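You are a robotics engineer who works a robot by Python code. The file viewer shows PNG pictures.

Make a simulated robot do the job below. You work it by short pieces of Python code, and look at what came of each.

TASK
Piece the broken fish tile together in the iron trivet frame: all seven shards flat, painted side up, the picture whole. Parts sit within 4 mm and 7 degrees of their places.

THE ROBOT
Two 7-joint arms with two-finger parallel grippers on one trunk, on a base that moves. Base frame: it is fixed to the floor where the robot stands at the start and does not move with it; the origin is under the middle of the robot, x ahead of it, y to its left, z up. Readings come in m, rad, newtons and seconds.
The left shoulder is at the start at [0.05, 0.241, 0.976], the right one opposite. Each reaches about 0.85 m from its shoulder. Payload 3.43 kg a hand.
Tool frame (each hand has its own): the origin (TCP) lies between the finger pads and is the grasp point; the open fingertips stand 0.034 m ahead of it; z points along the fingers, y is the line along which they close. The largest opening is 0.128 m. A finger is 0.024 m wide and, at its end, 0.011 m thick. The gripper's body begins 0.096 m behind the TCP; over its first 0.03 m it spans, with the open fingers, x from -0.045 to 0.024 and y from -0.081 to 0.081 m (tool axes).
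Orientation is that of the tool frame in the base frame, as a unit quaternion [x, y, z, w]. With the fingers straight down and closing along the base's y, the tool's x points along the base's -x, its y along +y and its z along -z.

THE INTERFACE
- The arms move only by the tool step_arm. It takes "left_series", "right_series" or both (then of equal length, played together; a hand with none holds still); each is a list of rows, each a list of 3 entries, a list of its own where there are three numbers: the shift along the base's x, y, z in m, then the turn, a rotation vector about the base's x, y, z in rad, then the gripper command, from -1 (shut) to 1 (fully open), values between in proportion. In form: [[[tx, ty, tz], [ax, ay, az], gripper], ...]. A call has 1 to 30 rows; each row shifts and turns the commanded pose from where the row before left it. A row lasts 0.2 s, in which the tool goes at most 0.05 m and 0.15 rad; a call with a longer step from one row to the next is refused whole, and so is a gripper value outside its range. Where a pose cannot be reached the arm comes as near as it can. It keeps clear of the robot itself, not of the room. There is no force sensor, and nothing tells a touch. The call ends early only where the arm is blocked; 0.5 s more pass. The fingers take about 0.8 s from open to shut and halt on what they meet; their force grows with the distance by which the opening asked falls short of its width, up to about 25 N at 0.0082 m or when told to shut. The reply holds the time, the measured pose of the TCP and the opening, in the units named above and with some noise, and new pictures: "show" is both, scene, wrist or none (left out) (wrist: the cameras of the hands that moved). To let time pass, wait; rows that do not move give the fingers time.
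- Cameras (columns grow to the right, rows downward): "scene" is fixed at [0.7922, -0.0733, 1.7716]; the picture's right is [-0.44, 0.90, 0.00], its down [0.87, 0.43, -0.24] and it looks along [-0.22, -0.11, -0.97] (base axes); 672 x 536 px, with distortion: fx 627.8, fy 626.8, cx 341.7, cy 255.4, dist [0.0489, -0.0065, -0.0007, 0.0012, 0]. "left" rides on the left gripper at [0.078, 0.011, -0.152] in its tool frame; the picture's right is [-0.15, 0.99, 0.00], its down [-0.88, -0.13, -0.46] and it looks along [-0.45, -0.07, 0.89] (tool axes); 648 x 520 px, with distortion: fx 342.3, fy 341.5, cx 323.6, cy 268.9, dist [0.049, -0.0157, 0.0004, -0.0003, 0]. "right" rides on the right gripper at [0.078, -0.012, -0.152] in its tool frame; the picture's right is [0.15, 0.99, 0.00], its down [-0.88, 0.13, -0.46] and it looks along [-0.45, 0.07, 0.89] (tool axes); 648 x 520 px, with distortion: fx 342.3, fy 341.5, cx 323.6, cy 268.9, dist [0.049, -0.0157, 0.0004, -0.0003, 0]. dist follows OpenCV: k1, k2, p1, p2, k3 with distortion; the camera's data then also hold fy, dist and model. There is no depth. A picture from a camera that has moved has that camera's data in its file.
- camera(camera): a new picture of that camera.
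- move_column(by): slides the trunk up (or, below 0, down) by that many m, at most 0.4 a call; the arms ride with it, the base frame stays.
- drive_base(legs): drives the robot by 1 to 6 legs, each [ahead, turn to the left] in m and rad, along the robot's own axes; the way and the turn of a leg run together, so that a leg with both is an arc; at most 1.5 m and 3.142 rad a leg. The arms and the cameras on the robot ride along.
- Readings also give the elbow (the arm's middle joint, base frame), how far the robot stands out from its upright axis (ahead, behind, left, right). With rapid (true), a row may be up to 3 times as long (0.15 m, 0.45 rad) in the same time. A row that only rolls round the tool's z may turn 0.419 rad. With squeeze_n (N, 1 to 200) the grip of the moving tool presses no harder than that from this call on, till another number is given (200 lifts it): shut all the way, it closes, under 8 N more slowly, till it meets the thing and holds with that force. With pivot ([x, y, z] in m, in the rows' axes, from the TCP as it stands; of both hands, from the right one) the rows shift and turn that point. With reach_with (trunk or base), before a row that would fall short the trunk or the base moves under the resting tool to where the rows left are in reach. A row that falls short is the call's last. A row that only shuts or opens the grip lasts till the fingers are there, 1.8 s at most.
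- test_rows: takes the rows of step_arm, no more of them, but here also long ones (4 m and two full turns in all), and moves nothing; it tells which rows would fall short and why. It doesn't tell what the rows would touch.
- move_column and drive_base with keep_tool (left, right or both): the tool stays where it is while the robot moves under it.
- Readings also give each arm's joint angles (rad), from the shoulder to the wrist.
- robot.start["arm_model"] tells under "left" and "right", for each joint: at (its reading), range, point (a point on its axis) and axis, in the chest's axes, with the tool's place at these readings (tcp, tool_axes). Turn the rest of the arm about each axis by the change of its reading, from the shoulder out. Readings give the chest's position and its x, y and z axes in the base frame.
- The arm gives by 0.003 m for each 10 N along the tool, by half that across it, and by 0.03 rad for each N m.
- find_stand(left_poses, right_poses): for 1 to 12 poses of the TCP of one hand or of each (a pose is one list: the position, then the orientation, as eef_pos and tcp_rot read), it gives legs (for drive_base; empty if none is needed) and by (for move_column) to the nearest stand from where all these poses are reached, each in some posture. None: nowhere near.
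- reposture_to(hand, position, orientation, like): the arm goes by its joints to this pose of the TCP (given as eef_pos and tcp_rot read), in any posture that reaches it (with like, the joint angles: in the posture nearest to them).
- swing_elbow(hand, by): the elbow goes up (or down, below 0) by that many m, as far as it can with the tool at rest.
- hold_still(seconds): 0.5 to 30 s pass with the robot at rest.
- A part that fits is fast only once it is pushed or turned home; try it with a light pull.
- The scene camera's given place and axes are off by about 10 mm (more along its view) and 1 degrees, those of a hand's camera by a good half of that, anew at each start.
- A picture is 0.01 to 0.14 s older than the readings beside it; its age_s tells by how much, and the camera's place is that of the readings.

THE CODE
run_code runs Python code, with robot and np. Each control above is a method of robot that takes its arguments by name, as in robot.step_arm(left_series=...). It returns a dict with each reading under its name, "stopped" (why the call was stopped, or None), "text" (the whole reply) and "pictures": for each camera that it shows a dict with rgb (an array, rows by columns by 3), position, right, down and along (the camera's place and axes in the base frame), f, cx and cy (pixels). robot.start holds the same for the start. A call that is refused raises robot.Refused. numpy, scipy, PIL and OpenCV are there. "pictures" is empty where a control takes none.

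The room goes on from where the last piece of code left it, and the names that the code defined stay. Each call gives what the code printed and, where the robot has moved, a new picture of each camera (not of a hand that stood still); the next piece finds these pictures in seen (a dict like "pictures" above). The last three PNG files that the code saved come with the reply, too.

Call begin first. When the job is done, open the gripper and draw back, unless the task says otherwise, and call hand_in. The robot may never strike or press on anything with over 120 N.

Request:
begin()

```text
The code runs in /workdir/runs/start0.
t: 0.0
left_eef_pos: [0.2986, 0.0627, 1.0755]
left_tcp_rot: [0.0, 1.0, 0.0, 0.0]
left_gripper_width: 0.1281
left_joint angles: [2.267, 0.346, -1.258, 1.599, -0.822, 2.011, -1.604]
left_elbow: [0.2745, 0.3303, 1.1715]
right_eef_pos: [0.4323, -0.3333, 1.1037]
right_tcp_rot: [0.0, 1.0, 0.0, -0.001]
right_gripper_width: 0.1279
right_joint angles: [2.637, -0.297, 2.168, 1.136, -2.536, -1.873, -0.672]
right_elbow: [0.2015, -0.1643, 1.2351]
trunk travel left (down, up): [-0.147, 0.254]
robot x, y, heading: [0.0002, -0.0025, 0.001]
stands out: [0.481, 0.28, 0.394, 0.414]
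chest position: [-0.0004, 0.0004, 0.9749]
chest axes: [[1.0, 0.0, 0.0], [0.0, 1.0, 0.0], [0.0, 0.0, 1.0]]
at 0 s; pictures: scene, right, left
```

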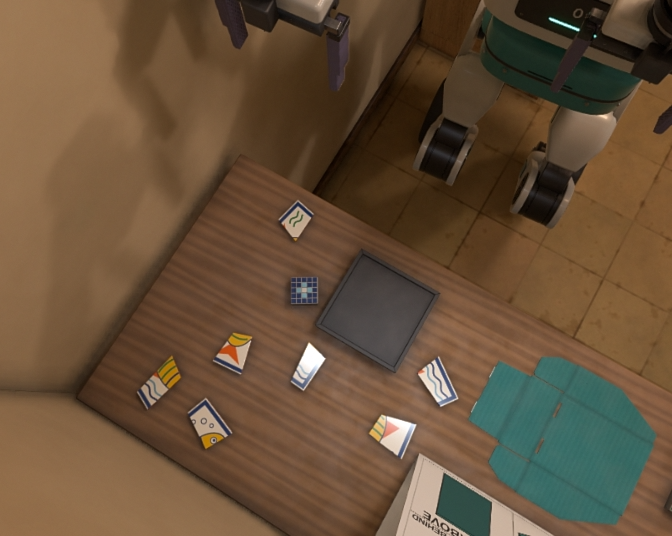

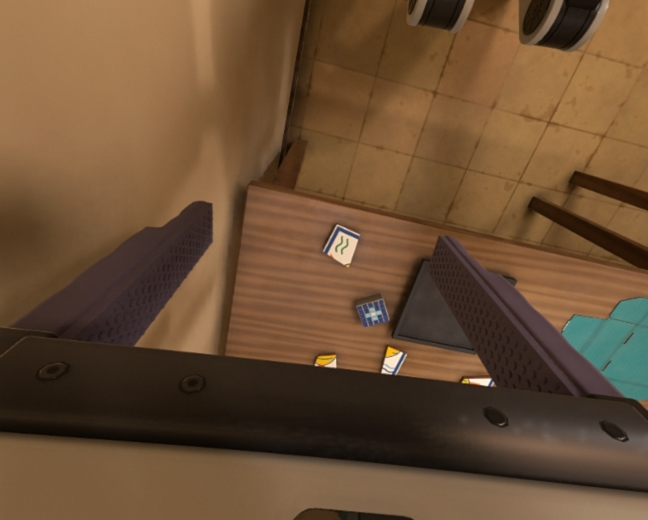

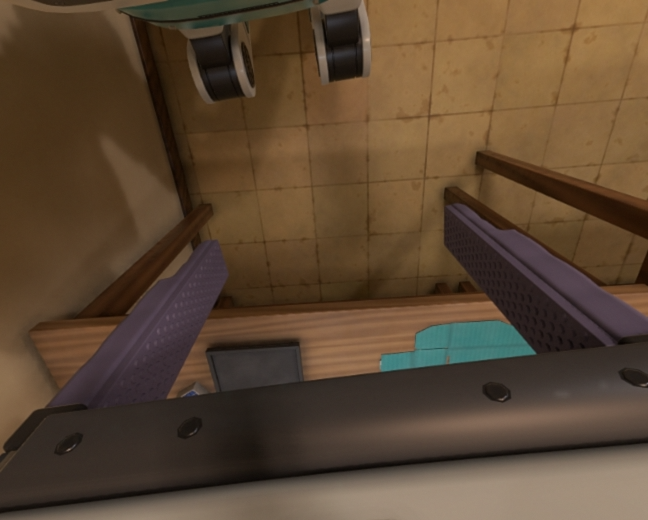

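```python
import cv2, json
from PIL import Image
print(robot.start.keys())
for k,p in robot.start['pictures'].items():
    print(k,{a:(b if a!='rgb' else b.shape) for a,b in p.items()})
print(robot.start['arm_model'])
im=robot.start['pictures']['scene']['rgb']
Image.fromarray(im[170:490,110:490]).resize((1330,1120),Image.LANCZOS).save('s.png')
print([m for m in dir(robot) if not m.startswith('_')])
```

```text
dict_keys(['stopped', 'text', 't', 'left_eef_pos', 'left_tcp_rot', 'left_gripper_width', 'left_joint angles', 'left_elbow', 'right_eef_pos', 'right_tcp_rot', 'right_gripper_width', 'right_joint angles', 'right_elbow', 'trunk travel left (down, up)', 'robot x, y, heading', 'stands out', 'chest position', 'chest axes', 'pictures', 'arm_model'])
scene {'position': array([ 0.7922, -0.0733,  1.7716]), 'right': array([-0.4404,  0.8978,  0.    ]), 'down': array([ 0.8705,  0.427 , -0.2448]), 'along': array([-0.2198, -0.1078, -0.9696]), 'f': 627.8, 'cx': 341.7, 'cy': 255.4, 'fy': 626.8, 'dist': array([ 0.0489, -0.0065, -0.0007,  0.0012,  0.    ]), 'model': 'radial', 'age_s': 0.084, 'rgb': (536, 672, 3)}
right {'position': array([ 0.3539, -0.3446,  1.2552]), 'right': array([-1.466e-01,  9.892e-01,  6.000e-04]), 'down': array([0.8802, 0.1302, 0.4565]), 'along': array([ 0.4515,  0.0675, -0.8898]), 'f': 342.3, 'cx': 323.6, 'cy': 268.9, 'fy': 341.5, 'dist': array([ 0.049 , -0.0157,  0.0004, -0.0003,  0.    ]), 'model': 'radial', 'age_s': 0.076, 'rgb': (520, 648, 3)}
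left {'position': array([0.221 , 0.0742, 1.2284]), 'right': array([0.147 , 0.9891, 0.0012]), 'down': array([ 0.8807, -0.1314,  0.4551]), 'along': array([ 0.4503, -0.0659, -0.8904]), 'f': 342.3, 'cx': 323.6, 'cy': 268.9, 'fy': 341.5, 'dist': array([ 0.049 , -0.0157,  0.0004, -0.0003,  0.    ]), 'model': 'radial', 'age_s': 0.07, 'rgb': (520, 648, 3)}
{'left': {'at': [2.26718, 0.3454, -1.25873, 1.59837, -0.82292, 2.00992, -1.60413], 'range': [[-1.15192, 2.96706], [-0.40143, 2.56563], [-2.56563, 2.56563], [0.03491, 2.51327], [-2.86234, 2.86234], [-2.00713, 2.00713], [-3.00197, 3.00197]], 'point': [[0.05, 0.1767, 0.0], [0.05, 0.2411, 0.0], [0.1171, 0.2726, 0.0561], [0.2748, 0.3282, 0.1959], [0.2922, 0.2476, 0.2491], [0.2983, 0.0631, 0.3359], [0.2983, 0.0631, 0.2809]], 'axis': [[0.0, -1.0, 0.0], [-0.6414, 0.0, 0.7672], [-0.7219, -0.3385, -0.6035], [0.6902, -0.2889, -0.6635], [-0.0303, 0.9045, -0.4254], [0.9994, 0.0335, 0.0], [0.0, 0.0002, 1.0]], 'slides': [False, False, False, False, False, False, False], 'tcp': [0.2983, 0.0631, 0.0999], 'tool_axes': [[-1.0, -0.0001, 0.0], [-0.0001, 1.0, -0.0002], [0.0, -0.0002, -1.0]]}, 'right': {'at': [2.63719, -0.29723, 2.16752, 1.13673, -2.53544, -1.87326, -0.67248], 'range': [[-1.15192, 2.96706], [-0.40143, 2.56563], [-2.56563, 2.56563], [0.03491, 2.51327], [-2.86234, 2.86234], [-2.00713, 2.00713], [-3.00197, 3.00197]], 'point': [[0.05, -0.1768, 0.0], [0.05, -0.2412, 0.0], [0.093, -0.2139, 0.0778], [0.2054, -0.1662, 0.2583], [0.2804, -0.2113, 0.3026], [0.4328, -0.3326, 0.3634], [0.4328, -0.3326, 0.3084]], 'axis': [[0.0, -1.0, 0.0], [0.8754, 0.0, -0.4833], [0.4621, 0.2928, 0.8371], [0.6446, 0.5373, -0.5438], [0.7469, -0.5945, 0.298], [-0.6228, -0.7824, 0.0], [0.0001, -0.0001, -1.0]], 'slides': [False, False, False, False, False, False, False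], 'tcp': [0.4328, -0.3326, 0.1274], 'tool_axes': [[-1.0, -0.0001, -0.0001], [-0.0001, 1.0, -0.0001], [0.0001, -0.0001, -1.0]]}}
['Refused', 'start']
at 0 s; pictures: s.png
```

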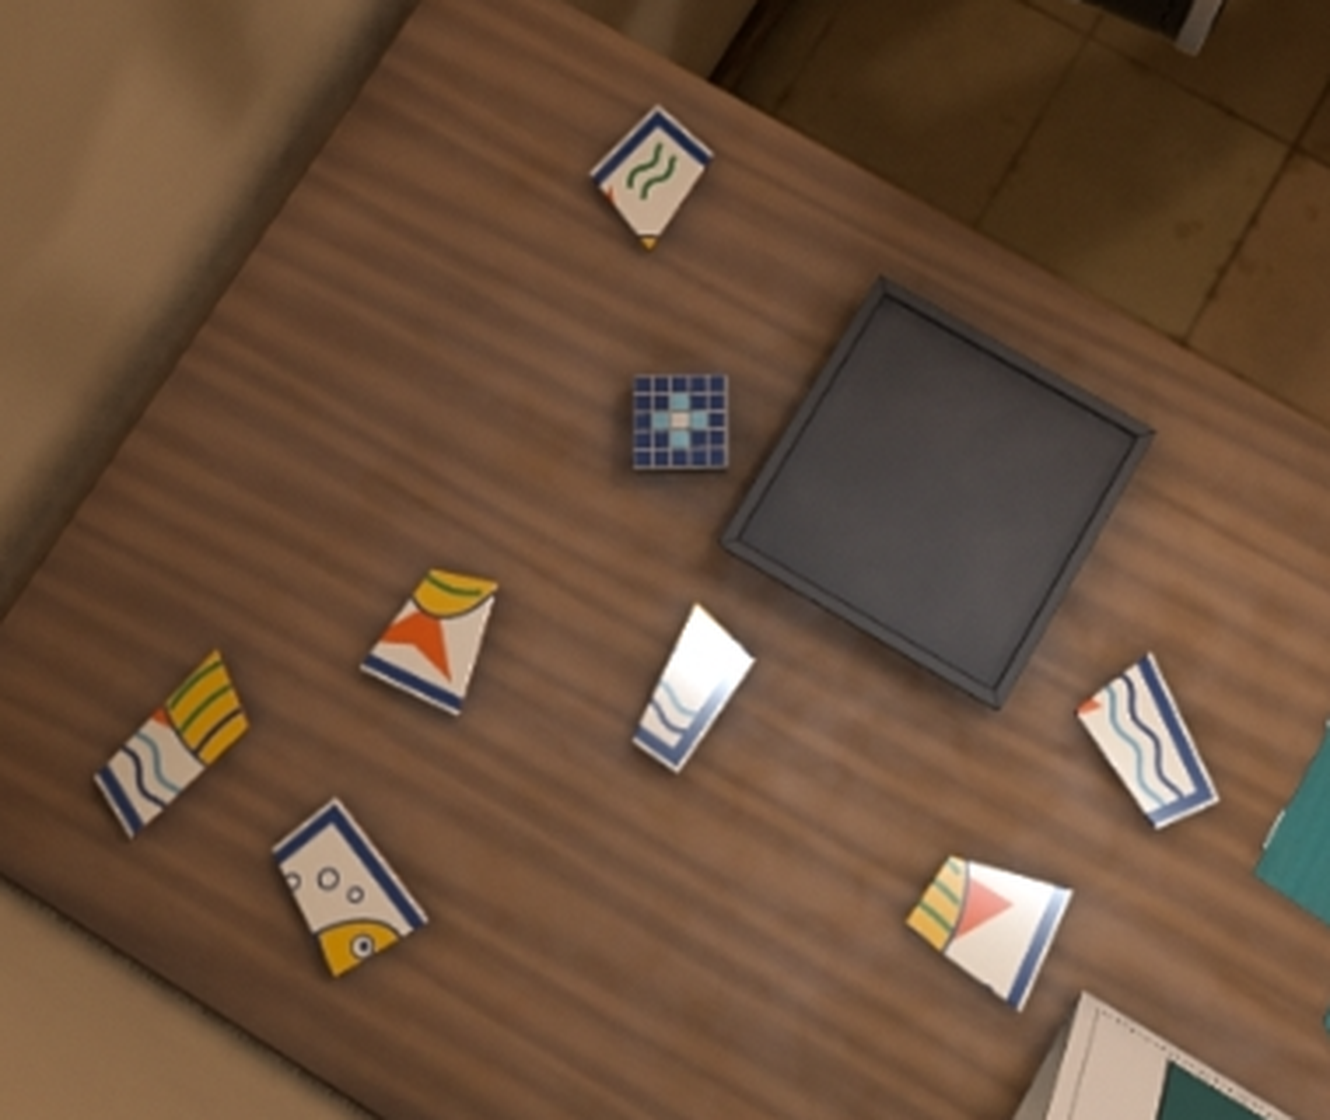

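```python
from scipy.spatial.transform import Rotation as Rot
def Kof(p): return np.array([[p['f'],0,p['cx']],[0,p['fy'],p['cy']],[0,0,1.]])
def Rof(p): return np.array([p['right'],p['down'],p['along']]).T
def rays(p,uv):
    uv=np.array(uv,float).reshape(-1,1,2)
    n=cv2.undistortPoints(uv,Kof(p),np.array(p['dist'])).reshape(-1,2)
    d=np.c_[n,np.ones(len(n))]@Rof(p).T
    return d
def onz(p,uv,z):
    d=rays(p,uv); o=np.array(p['position'])
    return o+d*((z-o[2])/d[:,2])[:,None]
def proj(p,X):
    X=np.array(X,float).reshape(-1,3)
    c=(X-p['position'])@Rof(p)
    x=c[:,0]/c[:,2]; y=c[:,1]/c[:,2]
    k1,k2,p1,p2,k3=p['dist']
    r2=x*x+y*y; f=1+k1*r2+k2*r2**2+k3*r2**3
    xd=x*f+2*p1*x*y+p2*(r2+2*x*x); yd=y*f+p1*(r2+2*y*y)+2*p2*x*y
    return np.c_[p['f']*xd+p['cx'],p['fy']*yd+p['cy']]
def tri(obs):
    A=np.zeros((3,3));b=np.zeros(3)
    for p,uv in obs:
        d=rays(p,uv)[0];d/=np.linalg.norm(d);M=np.eye(3)-np.outer(d,d);A+=M;b+=M@p['position']
    X=np.linalg.solve(A,b)
    return X,[np.round(proj(p,X)[0]-uv,1) for p,uv in obs]
P=robot.start['pictures']
print(tri([(P['scene'],(304.3,290.2)),(P['right'],(372.5,311))]))
print(tri([(P['scene'],(239,154)),(P['right'],(248,183)),(P['left'],(30,331))]))
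print(tri([(P['scene'],(362.3,249)),(P['right'],(423,259)),(P['left'],(207,349))]))
print(tri([(P['scene'],(440,293)),(P['right'],(517,279)),(P['left'],(299,343))]))
```

```text
(array([ 0.65009908, -0.21520118,  0.79284031]), [array([-3.5,  0. ]), array([ 3.3, -1. ])])
(array([ 0.48270329, -0.42514996,  0.7813817 ]), [array([-3.3, -3.1]), array([3.9, 3.9]), array([ 1.2, -2.7])])
(array([ 0.54957086, -0.16140506,  0.79731303]), [array([-3.3, -0. ]), array([3.6, 1.2]), array([-0.2, -2. ])])
(array([ 0.56043081, -0.01669765,  0.79868479]), [array([-1. ,  0.9]), array([2. , 0.6]), array([-1.1, -1.2])])
at 0 s; pictures: none, as the robot has not moved
```

```python
def ortho(p,x0,x1,y0,y1,z,s):
    # image: columns -> +y (left to right), rows -> +x (down), s px per m
    xs=np.arange(x0,x1,1/s); ys=np.arange(y0,y1,1/s)
    Y,X=np.meshgrid(ys,xs)
    uv=proj(p,np.c_[X.ravel(),Y.ravel(),np.full(X.size,z)]).astype(np.float32)
    return cv2.remap(p['rgb'],uv[:,0].reshape(X.shape),uv[:,1].reshape(X.shape),cv2.INTER_CUBIC)
def grid(im,x0,y0,s,step=0.05):
    im=im.copy();H,W=im.shape[:2]
    for x in np.arange(np.ceil(x0/step)*step,x0+H/s,step):
        r=int(round((x-x0)*s));cv2.line(im,(0,r),(12,r),(0,255,0),1);cv2.putText(im,'%.2f'%x,(14,r+4),0,0.4,(0,255,0),1)
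    for y in np.arange(np.ceil(y0/step)*step,y0+W/s,step):
        c=int(round((y-y0)*s));cv2.line(im,(c,0),(c,12),(0,255,0),1);cv2.putText(im,'%.2f'%y,(c-16,24),0,0.4,(0,255,0),1)
    return im
def save(im,n): Image.fromarray(im).save(n)
save(grid(ortho(P['scene'],0.42,1.02,-0.55,0.3,0.79,1500),0.42,-0.55,1500),'o.png')
sh={'weed':(296,219),'tail':(234,353),'belly':(160,382),'head':(209,423),'glare':(308,366),'fin':(394,434),'wave':(438,381)}
for k,v in sh.items(): print(k,onz(P['scene'],v,0.79).round(3))
```

```text
weed [[ 0.547 -0.277  0.79 ]]
tail [[ 0.783 -0.263  0.79 ]]
belly [[ 0.871 -0.344  0.79 ]]
head [[ 0.891 -0.247  0.79 ]]
glare [[ 0.751 -0.152  0.79 ]]
fin [[0.784 0.01  0.79 ]]
wave [[0.683 0.037 0.79 ]]
at 0 s; pictures: o.png
```

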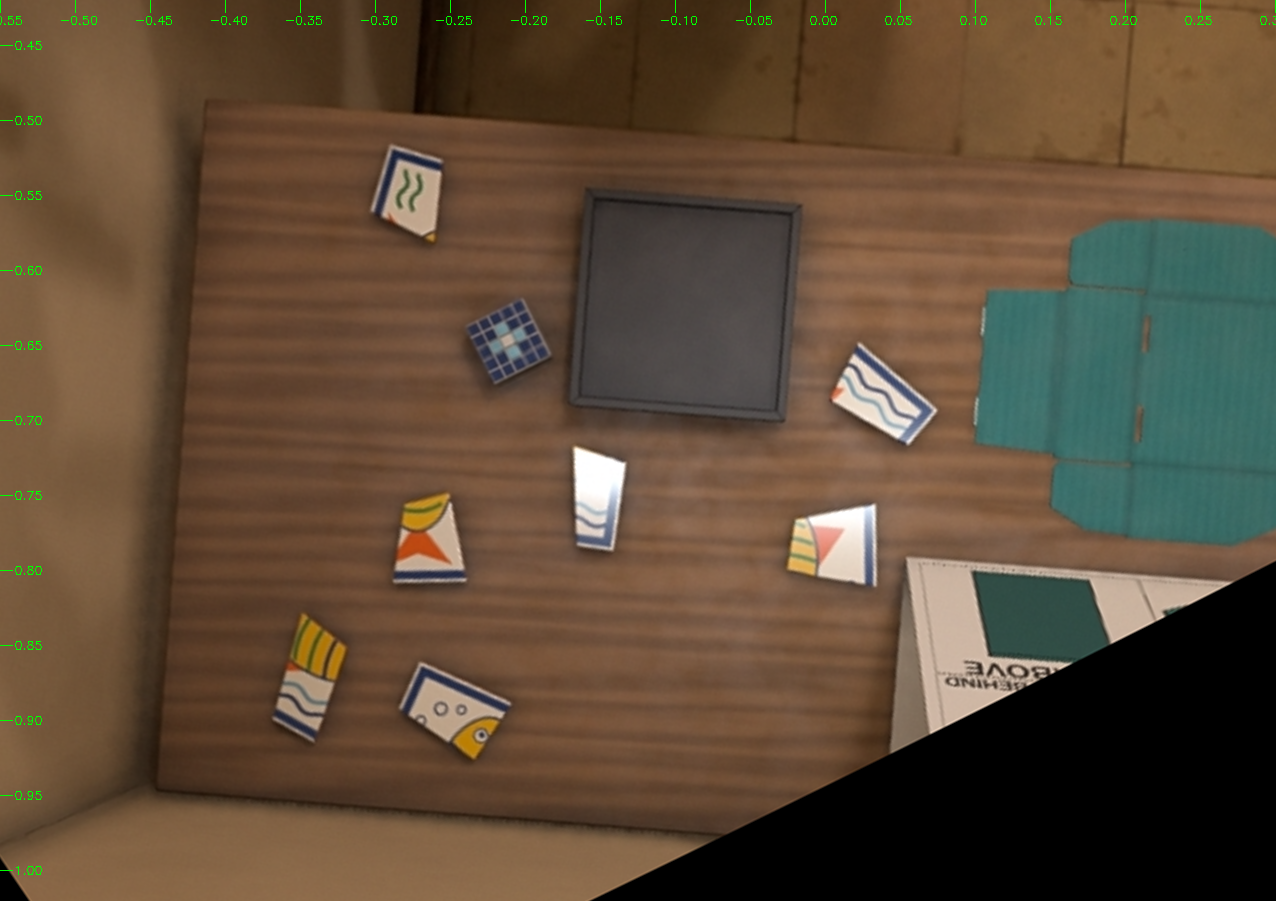

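```python
S=P['scene']
print('wall foot',onz(S,[(317,193),(420,38)],0).round(3),onz(S,[(312,190),(417,32)],0.08).round(3))
print('wheels',onz(S,[(440,183),(535,226)],0.05).round(3))
print('right cam wall foot',onz(P['right'],[(290,120),(311,0)],0).round(3))
print('left cam wall foot',onz(P['left'],[(190,210),(146,25)],0).round(3))
print('left cam legs',onz(P['left'],[(208,208),(450,192),(480,157)],0).round(3))
print('wall corner',tri([(S,(76,394)),(S,(0,392))])[0] if 0 else onz(S,[(77,395),(285,535)],0.78))
q=[0,1,0,0]
for poses in ([[0.87,-0.344,0.81]+q,[0.89,-0.247,0.81]+q],[[0.87,-0.344,0.81]+q,[0.89,-0.247,0.81]+q,[0.62,-0.09,0.81]+q,[0.55,-0.277,0.81]+q],[[0.62,-0.09,0.81]+q,[0.784,0.01,0.81]+q]):
    try:
        r=robot.find_stand(right_poses=poses);print(r['text'])
    except Exception as e: print(e)
save(cv2.resize(S['rgb'][0:260,380:672],None,fx=3,fy=3,interpolation=cv2.INTER_CUBIC),'a.png')
```

```text
wall foot [[ 0.25  -0.421  0.   ]
 [-0.356 -0.361  0.   ]] [[ 0.273 -0.422  0.08 ]
 [-0.319 -0.365  0.08 ]]
wheels [[ 0.081 -0.104  0.05 ]
 [ 0.082  0.191  0.05 ]]
right cam wall foot [[ 0.452 -0.443  0.   ]
 [ 0.13  -0.414  0.   ]]
left cam wall foot [[ 0.529 -0.466  0.   ]
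 [-0.019 -0.408  0.   ]]
left cam legs [[ 0.531 -0.399  0.   ]
 [ 0.602  0.478  0.   ]
 [ 0.495  0.575  0.   ]]
wall corner [[ 0.94381868 -0.44992648  0.78      ]
 [ 0.98056633 -0.07286616  0.78      ]]
legs: [[0.3, 0.0], [0.0, 0.262]]
by: 0.0
legs: [[0.0, 0.244], [0.3092, 0.0], [0.0, 0.279]]
by: -0.1
legs: [[0.0, 0.244], [0.3092, 0.0], [0.0, -0.244]]
by: 0.0
at 0 s; pictures: scene, a.png
```

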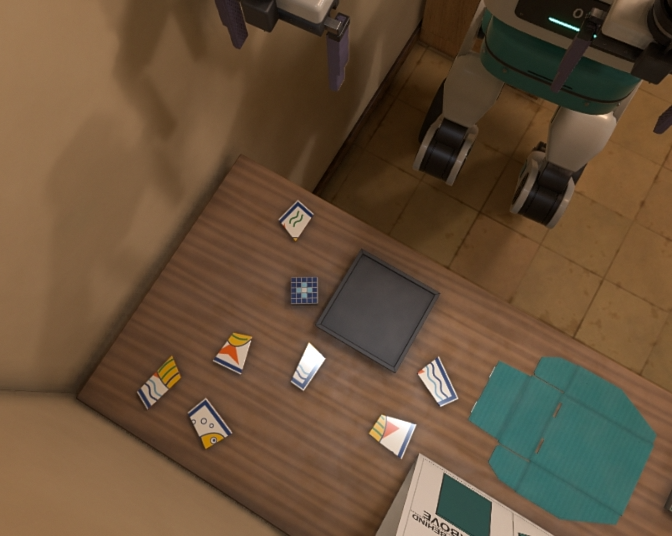

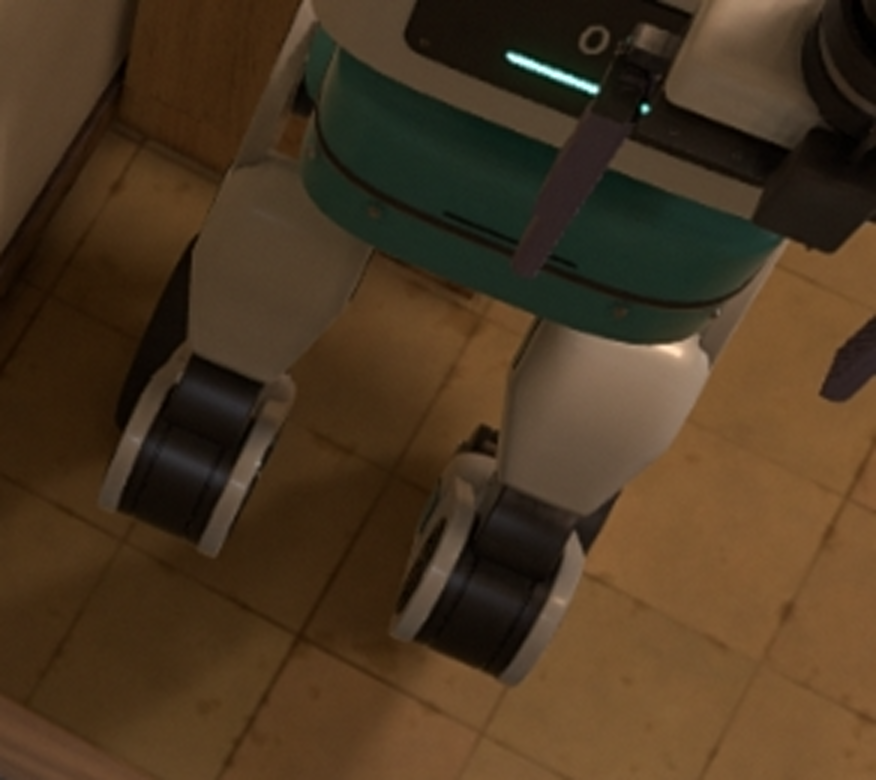

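```python
print('knee',tri([(S,(440,178)),(P['left'],(222,96)),(P['right'],(440,24))]))
print('knee L',tri([(S,(536,221)),(P['left'],(344,78)),(P['right'],(562,46))]))
ST=dict(robot.start)
GR={'left':1.0,'right':1.0}
def upd(r):
    global ST
    ST=r
    if r.get('stopped'): print('STOPPED',r['stopped'])
    return r
def pose(h='right'):
    return np.array(ST[h+'_eef_pos']),Rot.from_quat(ST[h+'_tcp_rot'])
R0=Rot.from_quat([0,1,0,0])
def down(yaw,tilt=0.,roll=0.):
    # yaw about base z ; tilt about the tool's y (positive: camera looks more straight down)
    return Rot.from_euler('z',yaw)*Rot.from_euler('y',tilt)*Rot.from_euler('x',roll)*R0
def mkrows(p0,r0,p1,r1,g,v=0.04,w=0.12,rv=None):
    d=np.array(p1)-p0
    if rv is None: rv=(r1*r0.inv()).as_rotvec()
    n=int(max(1,np.ceil(np.linalg.norm(d)/v),np.ceil(np.linalg.norm(rv)/w)))
    return [[list(map(float,d/n)),list(map(float,rv/n)),float(g)] for _ in range(n)]
def info(h='right'):
    p,r=pose(h)
    print(h,'t',ST['t'],'p',p.round(4),'eul',(r*R0.inv()).as_euler('ZYX',degrees=True).round(2),'w',ST[h+'_gripper_width'],'elbow',ST[h+'_elbow'],'q',ST[h+'_joint angles'],'out',ST['stands out'])
r=robot.test_rows(right_series=mkrows(*pose(),[0.40,-0.22,1.10],down(0),1));print(r['text'])
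r=upd(robot.step_arm(right_series=mkrows(*pose(),[0.40,-0.22,1.10],down(0),1)));print(r['text']);info()
```

```text
knee (array([ 0.2032004 , -0.12363233,  0.39602781]), [array([-6.5, -7.1]), array([8.9, 2. ]), array([1.8, 1.4])])
knee L (array([0.20508867, 0.13043816, 0.39229432]), [array([-1.3, -3.4]), array([4.3, 1.4]), array([-2.3,  0.9])])
right hand would fall short: row 2, 3 (row 2: the arm would meet the robot's body; short by 0.007 m and 0.0 rad; another posture of the arm reaches the last pose; with reach_with the robot looks for a place from which the rows are in reach)
t: 1.6
left_eef_pos: [0.2985, 0.0626, 1.0755]
left_tcp_rot: [0.0, 1.0, 0.0, 0.0]
left_gripper_width: 0.1281
left_joint angles: [2.267, 0.346, -1.258, 1.597, -0.822, 2.011, -1.604]
left_elbow: [0.2745, 0.3303, 1.1715]
right_eef_pos: [0.4099, -0.258, 1.1022]
right_tcp_rot: [0.0, 1.0, 0.0, -0.001]
right_gripper_width: 0.1279
right_joint angles: [2.871, -0.358, 2.539, 1.297, -2.686, -1.789, -0.44]
right_elbow: [0.1438, -0.1452, 1.2539]
right hand out of reach, approached as far as the arm can: row 3 (row 3: the arm would meet the robot's body; short by 0.04 m and 0.0 rad)
right joints allow a turn about the tool's z of: [0.0, -2.443]
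trunk travel left (down, up): [-0.147, 0.254]
robot x, y, heading: [0.0002, -0.0025, 0.001]
stands out: [0.455, 0.28, 0.394, 0.339]
chest position: [-0.0005, 0.0004, 0.9748]
chest axes: [[1.0, 0.0, 0.0001], [0.0, 1.0, 0.0], [-0.0001, 0.0, 1.0]]
right t 1.6 p [ 0.4099 -0.258   1.1022] eul [0.   0.11 0.  ] w 0.1279 elbow [0.1438, -0.1452, 1.2539] q [2.871, -0.358, 2.539, 1.297, -2.686, -1.789, -0.44] out [0.455, 0.28, 0.394, 0.339]
at 2 s; pictures: scene, right
```

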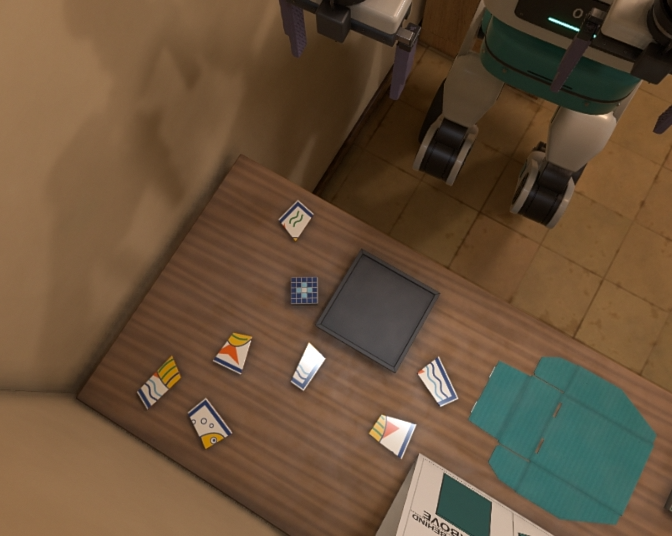

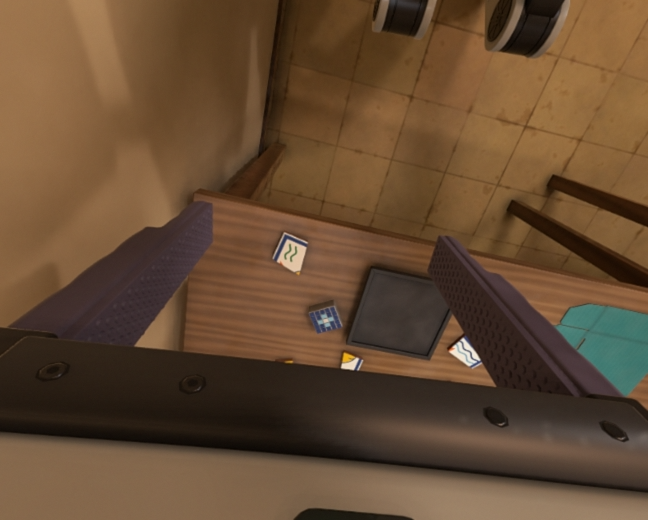

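```python
from scipy.optimize import least_squares
AM=robot.start['arm_model']
def fk(h,q):
    m=AM[h];R=np.eye(3);t=np.zeros(3);pts=[]
    for i in range(7):
        a=np.array(m['axis'][i]);a=a/np.linalg.norm(a);c=np.array(m['point'][i])
        pts.append(R@c+t)
        Ri=Rot.from_rotvec(a*(q[i]-m['at'][i])).as_matrix()
        t=R@(c-Ri@c)+t;R=R@Ri
    return R@np.array(m['tcp'])+t,R@np.array(m['tool_axes']).T,np.array(pts)
p_,R_,pts=fk('right',ST['right_joint angles']);print(p_+ST['chest position'],R_.round(3),pts+ST['chest position'])
def ik(h,p,Rm,q0,extra=None):
    rg=np.array(AM[h]['range'])
    def f(q):
        pp,RR,pts=fk(h,q)
        e=np.r_[pp-p,0.3*Rot.from_matrix(RR@Rm.T).as_rotvec(),1e-4*(q-q0)]
        return e if extra is None else np.r_[e,extra(q,pts)]
    s=least_squares(f,np.clip(q0,rg[:,0]+1e-3,rg[:,1]-1e-3),bounds=(rg[:,0],rg[:,1]),max_nfev=60)
    return s.x,np.linalg.norm(s.fun[:6])
rng=np.random.default_rng(0)
rg=np.array(AM['right']['range'])
chest=np.array([0.30,0.12,0.975])
for name,tp in [('frame',[0.62,-0.09,0.82]),('belly',[0.871,-0.344,0.82])]:
    print(name);out=[]
    for i in range(30):
        q,e=ik('right',np.array(tp)-chest,R0.as_matrix(),rng.uniform(rg[:,0],rg[:,1]))
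        if e<1e-3: out.append(np.r_[q,fk('right',q)[2][3]+chest])
    for o in sorted(out,key=lambda o:o[2]): print(o.round(2))
```

```text
[ 0.40919722 -0.25805909  1.10039585] [[-1.     0.001 -0.   ]
 [ 0.001  1.     0.   ]
 [ 0.     0.    -1.   ]] [[ 0.0495     -0.1764      0.9748    ]
 [ 0.0495     -0.2408      0.9748    ]
 [ 0.07281774 -0.20815173  1.05868983]
 [ 0.14403512 -0.14278754  1.25399704]
 [ 0.22909087 -0.17313084  1.29228939]
 [ 0.40929186 -0.2580915   1.33639583]
 [ 0.40926894 -0.25808503  1.28139583]]
frame
[ 1.54  0.98 -1.21  2.31  1.78 -1.83  1.35  0.54 -0.37  0.98]
[ 1.53  0.98 -1.2   2.31  1.78 -1.83  1.35  0.54 -0.37  0.97]
[ 1.3   0.9  -0.94  2.31 -1.41  1.99 -1.76  0.55 -0.35  0.93]
[ 1.28  0.89 -0.92  2.31  1.72 -2.    1.39  0.55 -0.35  0.93]
[ 1.28  0.89 -0.92  2.31  1.72 -2.01  1.39  0.55 -0.35  0.93]
[-0.34  2.57  0.48  2.31 -0.84  0.95 -2.22  0.46 -0.28  1.22]
[-0.34  2.56  0.48  2.31  2.3  -0.96  0.93  0.46 -0.28  1.22]
[-0.63  2.28  0.85  2.31 -1.1   1.26 -1.99  0.49 -0.35  1.14]
[-0.64  2.28  0.85  2.31 -1.1   1.27 -1.98  0.49 -0.35  1.14]
[-0.77  2.21  1.01  2.31  1.98 -1.36  1.2   0.5  -0.36  1.11]
belly
[ 1.95  0.78 -2.09  0.85  1.94 -1.56  0.    0.57 -0.33  1.05]
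[ 1.64  0.81 -1.37  0.85  1.44 -1.79  0.03  0.58 -0.33  0.99]
[ 1.64  0.81 -1.37  0.85  1.44 -1.79  0.03  0.58 -0.33  0.99]
[ 1.55  0.79 -1.16  0.85  1.29 -1.85  0.01  0.58 -0.33  0.98]
[ 1.4   0.71 -0.76  0.85  0.97 -1.98 -0.05  0.59 -0.31  0.95]
[ 1.37  0.69 -0.65  0.85  0.88 -2.01 -0.07  0.6  -0.31  0.94]
[-0.99  2.57  0.33  0.85 -0.6   1.35  2.98  0.58 -0.28  1.1 ]
[-0.99  2.57  0.33  0.85 -0.6   1.35  2.98  0.58 -0.28  1.1 ]
[-0.99  2.57  0.33  0.85 -0.6   1.35  2.98  0.58 -0.28  1.1 ]
[-0.99  2.56  0.34  0.85 -0.61  1.36  2.98  0.58 -0.29  1.1 ]
[ 1.56  0.02  1.18  0.85  1.85  1.85  2.32  0.66 -0.14  0.98]
[ 1.67 -0.01  1.44  0.85 -1.56 -1.73 -0.84  0.66 -0.14  1.01]
[ 1.68 -0.02  1.48  0.85  1.55  1.72  2.3   0.66 -0.14  1.01]
[ 1.7  -0.02  1.5   0.85  1.52  1.7   2.3   0.66 -0.14  1.02]
[ 1.78 -0.01  1.69  0.85  1.34  1.62  2.31  0.65 -0.14  1.04]
[ 1.94  0.04  2.07  0.85  0.96  1.46  2.39  0.64 -0.15  1.08]
[ 2.08  0.15  2.47  0.85 -2.61 -1.34 -0.62  0.62 -0.18  1.11]
[ 2.1   0.18  2.54  0.85  0.44  1.32  2.55  0.62 -0.19  1.11]
[ 2.1   0.19  2.57  0.85  0.41  1.32  2.57  0.62 -0.19  1.11]
at 2 s; pictures: none, as the robot has not moved
```

```python
r=upd(robot.drive_base(legs=[[0.04,0],[0,0.8]]));print(r['text'])
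r=robot.camera(camera='left');save(r['pictures']['left']['rgb'],'l.png')
```

```text
t: 4.6
left_eef_pos: [0.2034, 0.2568, 1.0751]
left_tcp_rot: [-0.386, 0.922, 0.0, 0.0]
left_gripper_width: 0.1281
left_joint angles: [2.267, 0.344, -1.258, 1.597, -0.824, 2.009, -1.606]
left_elbow: [-0.0053, 0.4245, 1.1741]
right_eef_pos: [0.5116, 0.1117, 1.1007]
right_tcp_rot: [-0.387, 0.922, 0.0, 0.0]
right_gripper_width: 0.1279
right_joint angles: [2.878, -0.347, 2.56, 1.297, -2.7, -1.782, -0.428]
right_elbow: [0.243, 0.0003, 1.2581]
trunk travel left (down, up): [-0.147, 0.254]
robot x, y, heading: [0.0411, 0.0009, 0.796]
stands out: [0.455, 0.28, 0.393, 0.339]
chest position: [0.0392, -0.0012, 0.9751]
chest axes: [[0.7002, 0.7139, 0.0001], [-0.7139, 0.7002, 0.0004], [0.0002, -0.0003, 1.0]]
at 5 s; pictures: scene, right, left, l.png
```

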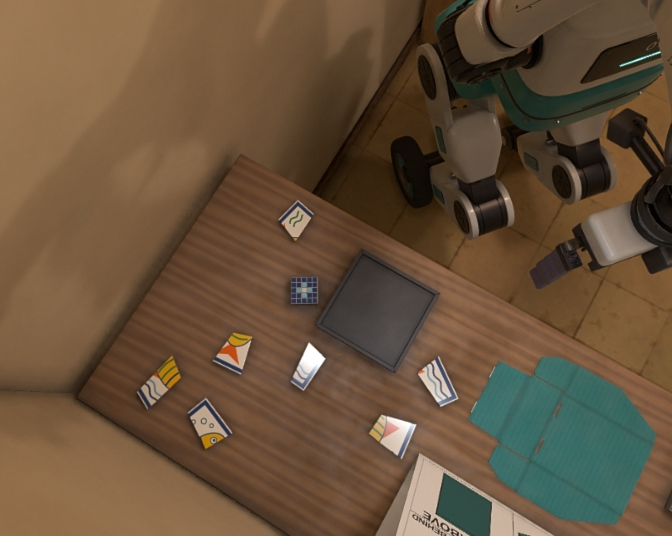

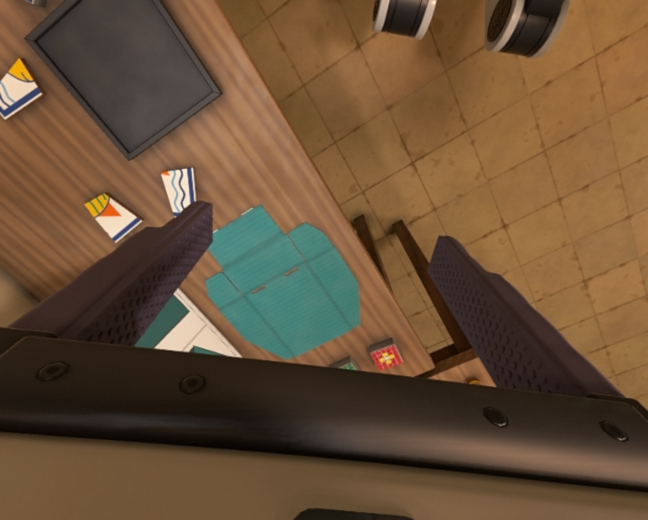

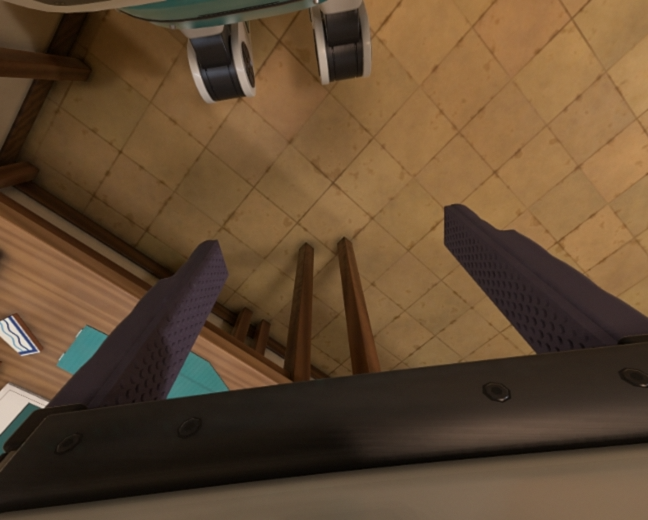

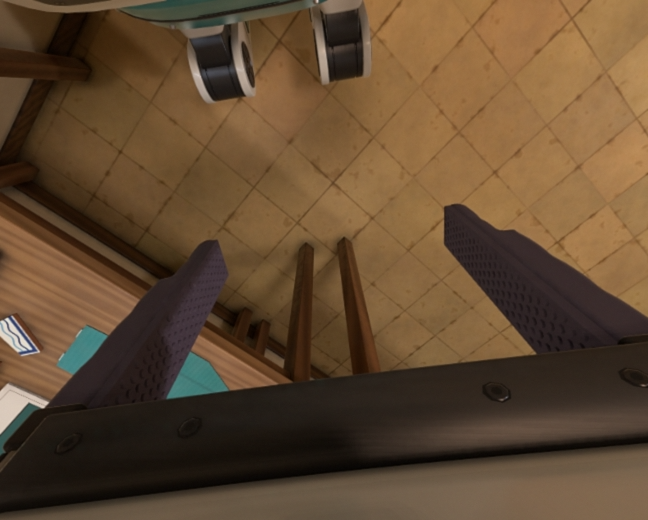

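```python
r=upd(robot.drive_base(legs=[[0.25,0],[0,-0.796]]));print(r['text'])
r=upd(robot.move_column(by=0.08));print(r['text'])
```

```text
t: 8.6
left_eef_pos: [0.5122, 0.2387, 1.0767]
left_tcp_rot: [0.002, 1.0, 0.0, 0.0]
left_gripper_width: 0.1281
left_joint angles: [2.267, 0.344, -1.258, 1.597, -0.824, 2.009, -1.602]
left_elbow: [0.4895, 0.5039, 1.1726]
right_eef_pos: [0.6217, -0.0827, 1.102]
right_tcp_rot: [0.003, 1.0, 0.0, 0.0]
right_gripper_width: 0.1279
right_joint angles: [2.878, -0.349, 2.559, 1.299, -2.698, -1.782, -0.429]
right_elbow: [0.3571, 0.0305, 1.2537]
trunk travel left (down, up): [-0.147, 0.254]
robot x, y, heading: [0.214, 0.1788, -0.004]
stands out: [0.455, 0.28, 0.393, 0.339]
chest position: [0.2133, 0.1769, 0.9754]
chest axes: [[1.0, -0.0048, 0.0], [0.0048, 1.0, -0.0002], [0.0, 0.0002, 1.0]]
t: 10.1
left_eef_pos: [0.512, 0.238, 1.1556]
left_tcp_rot: [0.002, 1.0, 0.0, 0.0]
left_gripper_width: 0.1281
left_joint angles: [2.267, 0.344, -1.26, 1.597, -0.822, 2.009, -1.604]
left_elbow: [0.4924, 0.5034, 1.2518]
right_eef_pos: [0.6215, -0.084, 1.1793]
right_tcp_rot: [0.003, 1.0, 0.0, 0.0]
right_gripper_width: 0.1279
right_joint angles: [2.878, -0.349, 2.559, 1.299, -2.698, -1.782, -0.429]
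right_elbow: [0.3567, 0.0302, 1.3371]
trunk travel left (down, up): [-0.227, 0.174]
robot x, y, heading: [0.2141, 0.1788, -0.004]
stands out: [0.455, 0.28, 0.394, 0.339]
chest position: [0.2129, 0.1767, 1.0544]
chest axes: [[1.0, -0.0052, -0.0002], [0.0052, 1.0, 0.0], [0.0002, 0.0, 1.0]]
at 10 s; pictures: scene, right, left
```

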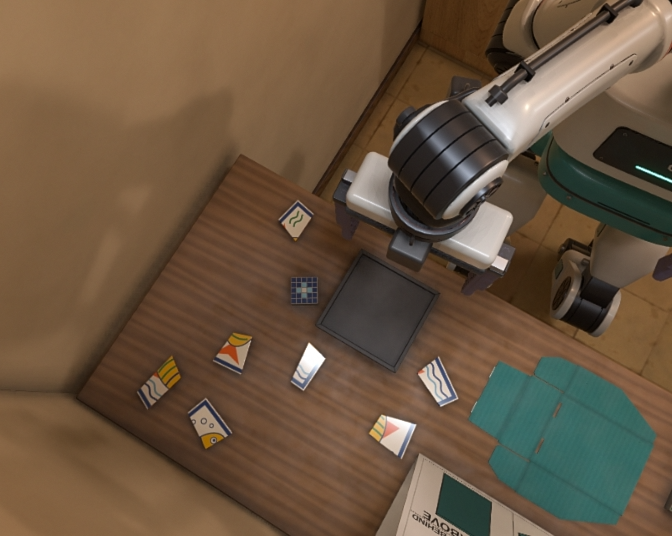

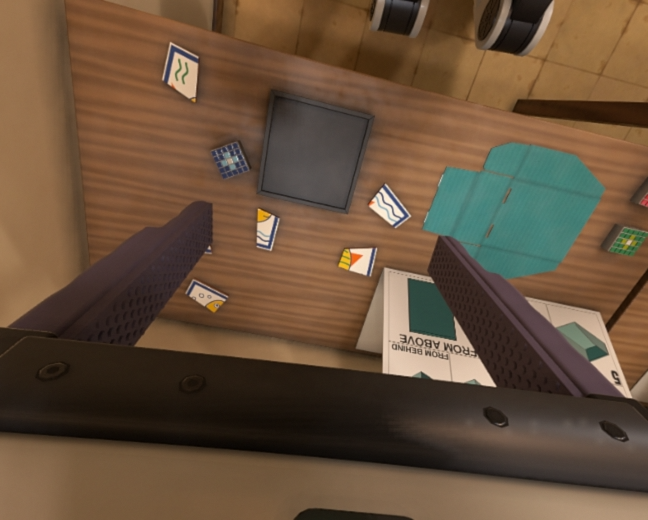

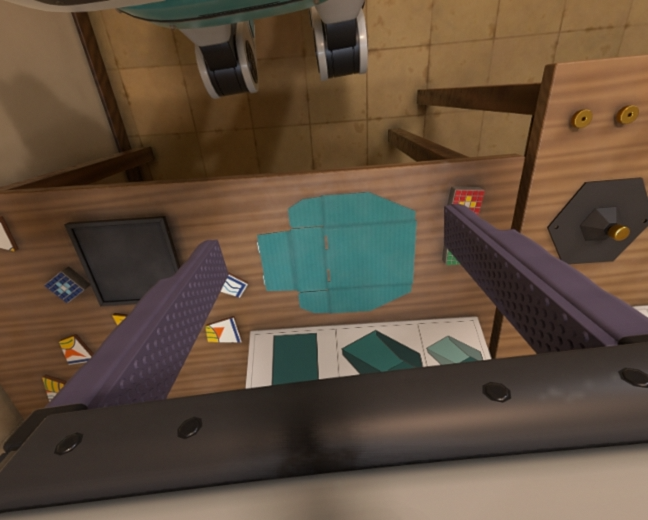

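```python
chest=np.array(ST['chest position'])
tp=np.array([0.68,-0.08,1.12])
q1,e=ik('right',tp-chest,R0.as_matrix(),np.array([2.2,0.7,-1.7,1.6,1.6,-1.6,0.7]));print(q1.round(2),e,fk('right',q1)[2][3]+chest)
q0=np.array(ST['right_joint angles'])
for s in np.linspace(0,1,11):
    p_,R_,pts=fk('right',q0+(q1-q0)*s);print((p_+chest).round(2),(pts[3]+chest).round(2),(pts[5]+chest).round(2),R_[:,2].round(2))
```

```text
[ 2.38  0.63 -1.88  1.27  2.13 -1.94  0.64] 8.509518750067094e-06 [ 0.44866337 -0.23207742  1.23854062]
[ 0.62 -0.08  1.18] [0.36 0.03 1.33] [ 0.62 -0.08  1.42] [-0.  0. -1.]
[ 0.65 -0.15  1.24] [ 0.37 -0.    1.34] [ 0.56 -0.21  1.45] [ 0.38  0.28 -0.88]
[ 0.64 -0.24  1.33] [ 0.37 -0.04  1.34] [ 0.45 -0.3   1.47] [ 0.78  0.25 -0.57]
[ 0.57 -0.32  1.44] [ 0.38 -0.07  1.34] [ 0.34 -0.33  1.49] [ 0.98  0.01 -0.19]
[ 0.48 -0.34  1.55] [ 0.39 -0.09  1.34] [ 0.25 -0.3   1.51] [ 0.97 -0.18  0.17]
[ 0.42 -0.27  1.63] [ 0.4  -0.11  1.33] [ 0.21 -0.22  1.54] [ 0.9  -0.19  0.39]
[ 0.45 -0.15  1.65] [ 0.41 -0.14  1.32] [ 0.23 -0.13  1.56] [ 0.92 -0.06  0.39]
[ 0.54 -0.05  1.59] [ 0.42 -0.16  1.31] [ 0.31 -0.05  1.57] [0.99 0.03 0.11]
[ 0.65 -0.01  1.45] [ 0.43 -0.18  1.29] [ 0.43 -0.01  1.54] [ 0.93  0.   -0.37]
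[ 0.7  -0.04  1.27] [ 0.44 -0.2   1.27] [ 0.57 -0.02  1.47] [ 0.57 -0.07 -0.82]
[ 0.68 -0.08  1.12] [ 0.45 -0.23  1.24] [ 0.68 -0.08  1.36] [ 0.  0. -1.]
at 10 s; pictures: none, as the robot has not moved
```

```python
tp=np.array([0.64,-0.04,1.12])
q1,e=ik('right',tp-chest,R0.as_matrix(),np.array([2.3,0.6,-1.7,1.6,2.0,-1.8,0.8]));print(q1.round(2),e,fk('right',q1)[2][3]+chest)
try:
    r=upd(robot.reposture_to(hand='right',position=tp.tolist(),orientation=[0,1,0,0],like=q1.tolist()));print(r['text'])
except Exception as e: print('ref',e)
```

```text
[ 2.36  0.65 -1.75  1.45  2.17 -1.94  0.85] 1.8776250405938774e-07 [ 0.44677985 -0.23678487  1.23607   ]
ref it found no way there; nothing moved
at 10 s; pictures: scene
```

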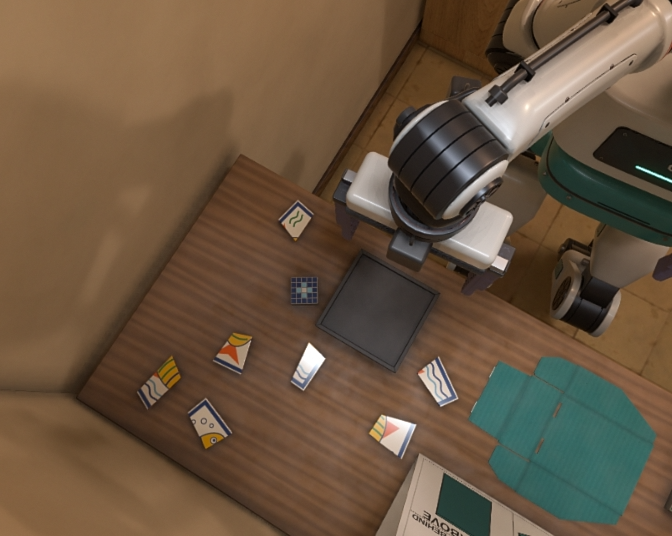

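```python
r=upd(robot.move_column(by=0.12));chest=np.array(ST['chest position']);print(chest)
tp=np.array([0.835,-0.12,chest[2]-0.236+0.04])
Rm=down(0,-0.15).as_matrix();print(Rm[:,2])
q=np.array(ST['right_joint angles']);way=[]
for j3 in [2.3,1.6,0.8,0,-0.8,-1.6]:
    q0=q.copy();q0[4]-=(j3-q0[2]);q0[2]=j3
    q,e=ik('right',tp-chest,Rm,q0,extra=lambda q,pts:[0.1*(q[2]-j3)])
    way.append(q);print(q.round(2),round(e,4),(fk('right',q)[2][3]+chest).round(2))
print(tp)
```

```text
[0.2134 0.1773 1.1758]
[ 0.14943813  0.         -0.98877108]
[ 1.99 -0.31  2.3   1.1  -2.14 -1.16 -0.57] 0.0 [0.54 0.02 1.29]
[ 1.66 -0.4   1.6   1.04 -1.55 -1.51 -0.65] 0.0071 [0.56 0.04 1.2 ]
[ 1.27 -0.3   0.8   1.1  -0.87 -1.87 -0.53] 0.0 [0.55 0.01 1.1 ]
[ 1.12  0.13 -0.01  1.04  0.09 -2.01 -0.06] 0.0103 [ 0.55 -0.1   1.06]
[ 1.27  0.52 -0.8   1.1   0.97 -1.83  0.35] 0.0 [ 0.53 -0.21  1.11]
[ 1.66  0.65 -1.6   1.1   1.56 -1.49  0.46] 0.0 [ 0.52 -0.23  1.2 ]
[ 0.835  -0.12    0.9798]
at 12 s; pictures: scene, right, left
```

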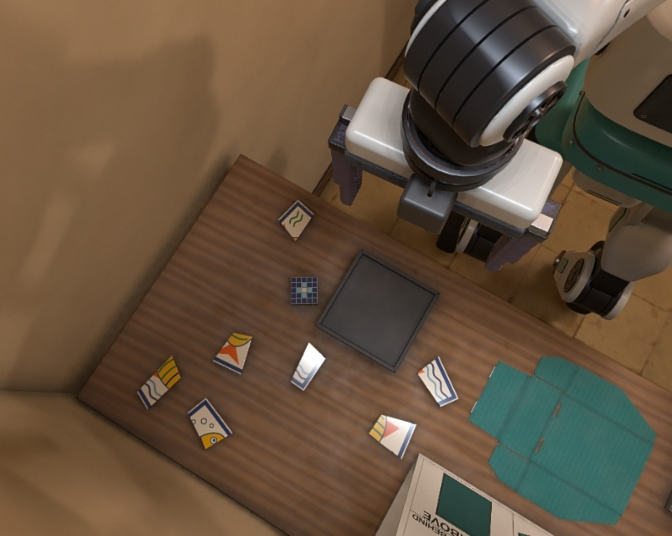

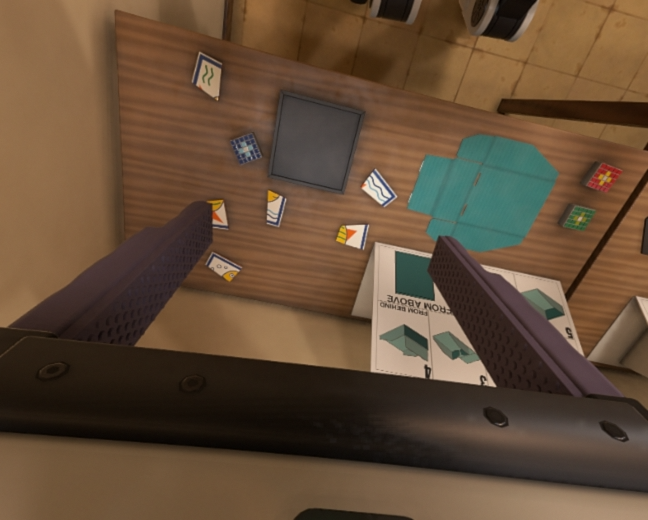

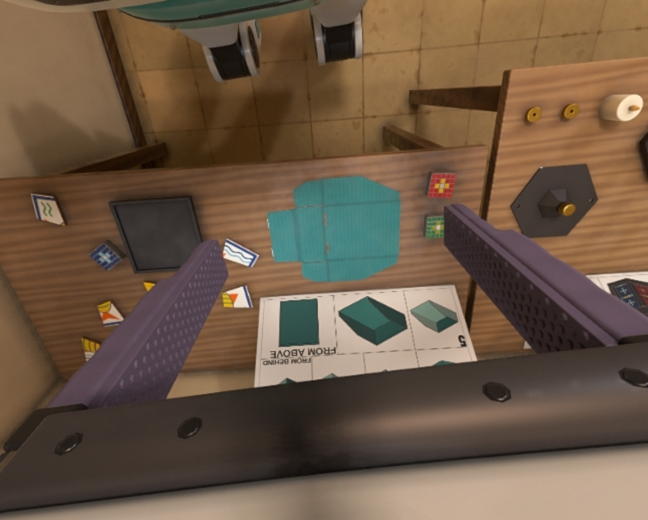

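```python
tp=np.array([0.84,-0.18,0.99])
Rt=down(0,-0.2);Rm=Rt.as_matrix()
q=np.array(ST['right_joint angles']);way=[]
for j3 in [2.3,1.6,0.8,0,-0.8,-1.7]:
    q0=q.copy();q0[4]-=(j3-q0[2]);q0[2]=j3
    q,e=ik('right',tp-chest,Rm,q0,extra=lambda q,pts:[0.1*(q[2]-j3)])
    way.append(q);print(q.round(2),round(e,4),(fk('right',q)[2][3]+chest).round(2))
for q in way:
    try:
        r=upd(robot.reposture_to(hand='right',position=tp.tolist(),orientation=Rt.as_quat().tolist(),like=q.tolist()));info()
    except Exception as e: print('ref',e);break
```

```text
[ 2.01 -0.18  2.3   1.08 -2.15 -1.12 -0.67] 0.0 [ 0.55 -0.02  1.29]
[ 1.67 -0.31  1.6   1.08 -1.52 -1.47 -0.77] 0.0 [0.56 0.01 1.21]
[ 1.29 -0.17  0.8   1.08 -0.8  -1.85 -0.6 ] 0.0 [ 0.56 -0.03  1.1 ]
[ 1.11  0.25  0.    1.08  0.17 -2.   -0.13] 0.0 [ 0.54 -0.14  1.06]
[ 1.29  0.63 -0.8   1.08  1.   -1.77  0.24] 0.0 [ 0.52 -0.23  1.12]
[ 1.72  0.74 -1.7   1.08  1.62 -1.41  0.33] 0.0 [ 0.5  -0.26  1.21]
right t 14.4 p [ 0.8405 -0.1796  0.9902] eul [ -0.02 -11.36   0.23] w 0.1279 elbow [0.5482, -0.0243, 1.2912] q [1.998, -0.182, 2.299, 1.056, -2.154, -1.134, -0.658] out [0.654, 0.28, 0.393, 0.435]
right t 16.3 p [ 0.8407 -0.1804  0.9902] eul [ 1.000e-02 -1.125e+01 -1.200e-01] w 0.1279 elbow [0.5591, 0.0138, 1.198] q [1.655, -0.314, 1.552, 1.061, -1.485, -1.504, -0.754] out [0.653, 0.28, 0.392, 0.435]
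right t 18.3 p [ 0.8395 -0.1801  0.9908] eul [-1.200e-01 -1.159e+01  1.000e-02] w 0.1279 elbow [0.5613, -0.0268, 1.1047] q [1.286, -0.175, 0.803, 1.073, -0.801, -1.843, -0.599] out [0.653, 0.28, 0.394, 0.435]
right t 20.4 p [ 0.8393 -0.1802  0.9907] eul [-1.000e-02 -1.159e+01  1.200e-01] w 0.1279 elbow [0.543, -0.1392, 1.0634] q [1.115, 0.236, 0.01, 1.07, 0.152, -1.995, -0.136] out [0.653, 0.28, 0.394, 0.435]
right t 22.2 p [ 0.8391 -0.1801  0.991 ] eul [  0.24 -11.59  -0.14] w 0.1279 elbow [0.5173, -0.2348, 1.1138] q [1.285, 0.613, -0.78, 1.075, 0.979, -1.773, 0.23] out [0.652, 0.28, 0.393, 0.48]
right t 24.2 p [ 0.8391 -0.1804  0.9913] eul [  0.   -11.59   0.  ] w 0.1279 elbow [0.5029, -0.2588, 1.1945] q [1.672, 0.735, -1.595, 1.072, 1.552, -1.454, 0.332] out [0.652, 0.28, 0.393, 0.493]
at 24 s; pictures: scene, right
```

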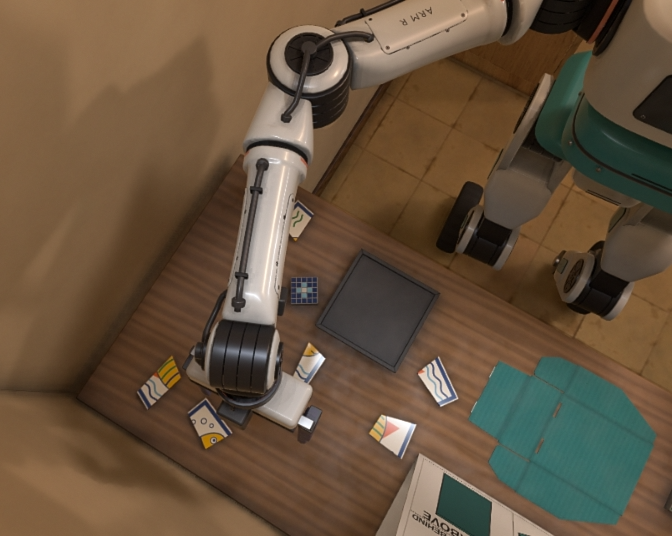

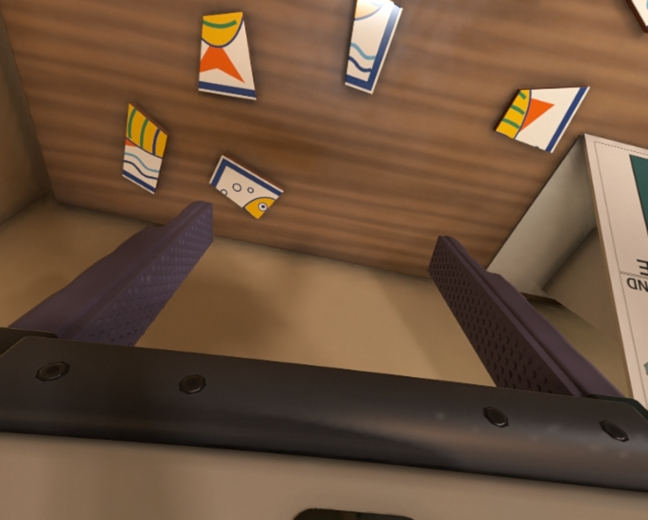

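```python
VIEWS=[]
def go(p,R=None,g=None,h='right',v=0.04,w=0.12,show=None,settle=0,test=True,**kw):
    p0,r0=pose(h)
    if R is None:R=r0
    if g is None:g=GR[h]
    rows=mkrows(p0,r0,p,R,g,v,w)+[[[0,0,0],[0,0,0],float(g)]]*settle
    if test and len(rows)<=30:
        t=robot.test_rows(**{h+'_series':rows})['text']
        if 'short' in t and 'would fall short' in t: raise RuntimeError(t)
    GR[h]=g
    for i in range(0,len(rows),30):
        a={h+'_series':rows[i:i+30]};a.update(kw)
        if show:a['show']=show
        r=upd(robot.step_arm(**a))
        if 'out of reach' in r['text'] or r.get('stopped'): print(r['text']);raise RuntimeError('short')
    return r
def snap(h='right',store=True):
    r=robot.camera(camera=h);p=r['pictures'][h]
    if store: VIEWS.append(p)
    return p,r
r=upd(robot.move_column(by=-0.08,keep_tool='right'));info()
print(robot.test_rows(right_series=mkrows(*pose(),[0.7,-0.12,0.95],down(0,0.2),1))['text'])
go([0.70,-0.12,0.95],down(0,0.2));info()
p,r=snap();print(r.keys(),r['text']);print({k:v for k,v in p.items() if k!='rgb'})
```

```text
right t 26.0 p [ 0.8398 -0.1797  0.9909] eul [-1.000e-02 -1.171e+01  1.200e-01] w 0.1279 elbow [0.5044, -0.2473, 1.1576] q [1.81, 0.688, -1.592, 0.981, 1.595, -1.588, 0.288] out [0.652, 0.28, 0.394, 0.48]
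every row is in reach
right t 27.2 p [ 0.6997 -0.1216  0.9497] eul [-0.14 11.48 -0.24] w 0.1279 elbow [0.4887, -0.2717, 1.1377] q [1.759, 0.787, -1.6, 1.382, 1.796, -1.864, 0.621] out [0.589, 0.28, 0.394, 0.509]
dict_keys(['stopped', 'text', 'taken', 'pictures']) taken
{'position': array([ 0.6544, -0.1314,  1.1137]), 'right': array([-0.1436,  0.9893,  0.0254]), 'down': array([0.9538, 0.1315, 0.2703]), 'along': array([ 0.2642,  0.063 , -0.9624]), 'f': 342.3, 'cx': 323.6, 'cy': 268.9, 'fy': 341.5, 'dist': array([ 0.049 , -0.0157,  0.0004, -0.0003,  0.    ]), 'model': 'radial', 'age_s': 0.084}
at 27 s; pictures: scene, right, left
```

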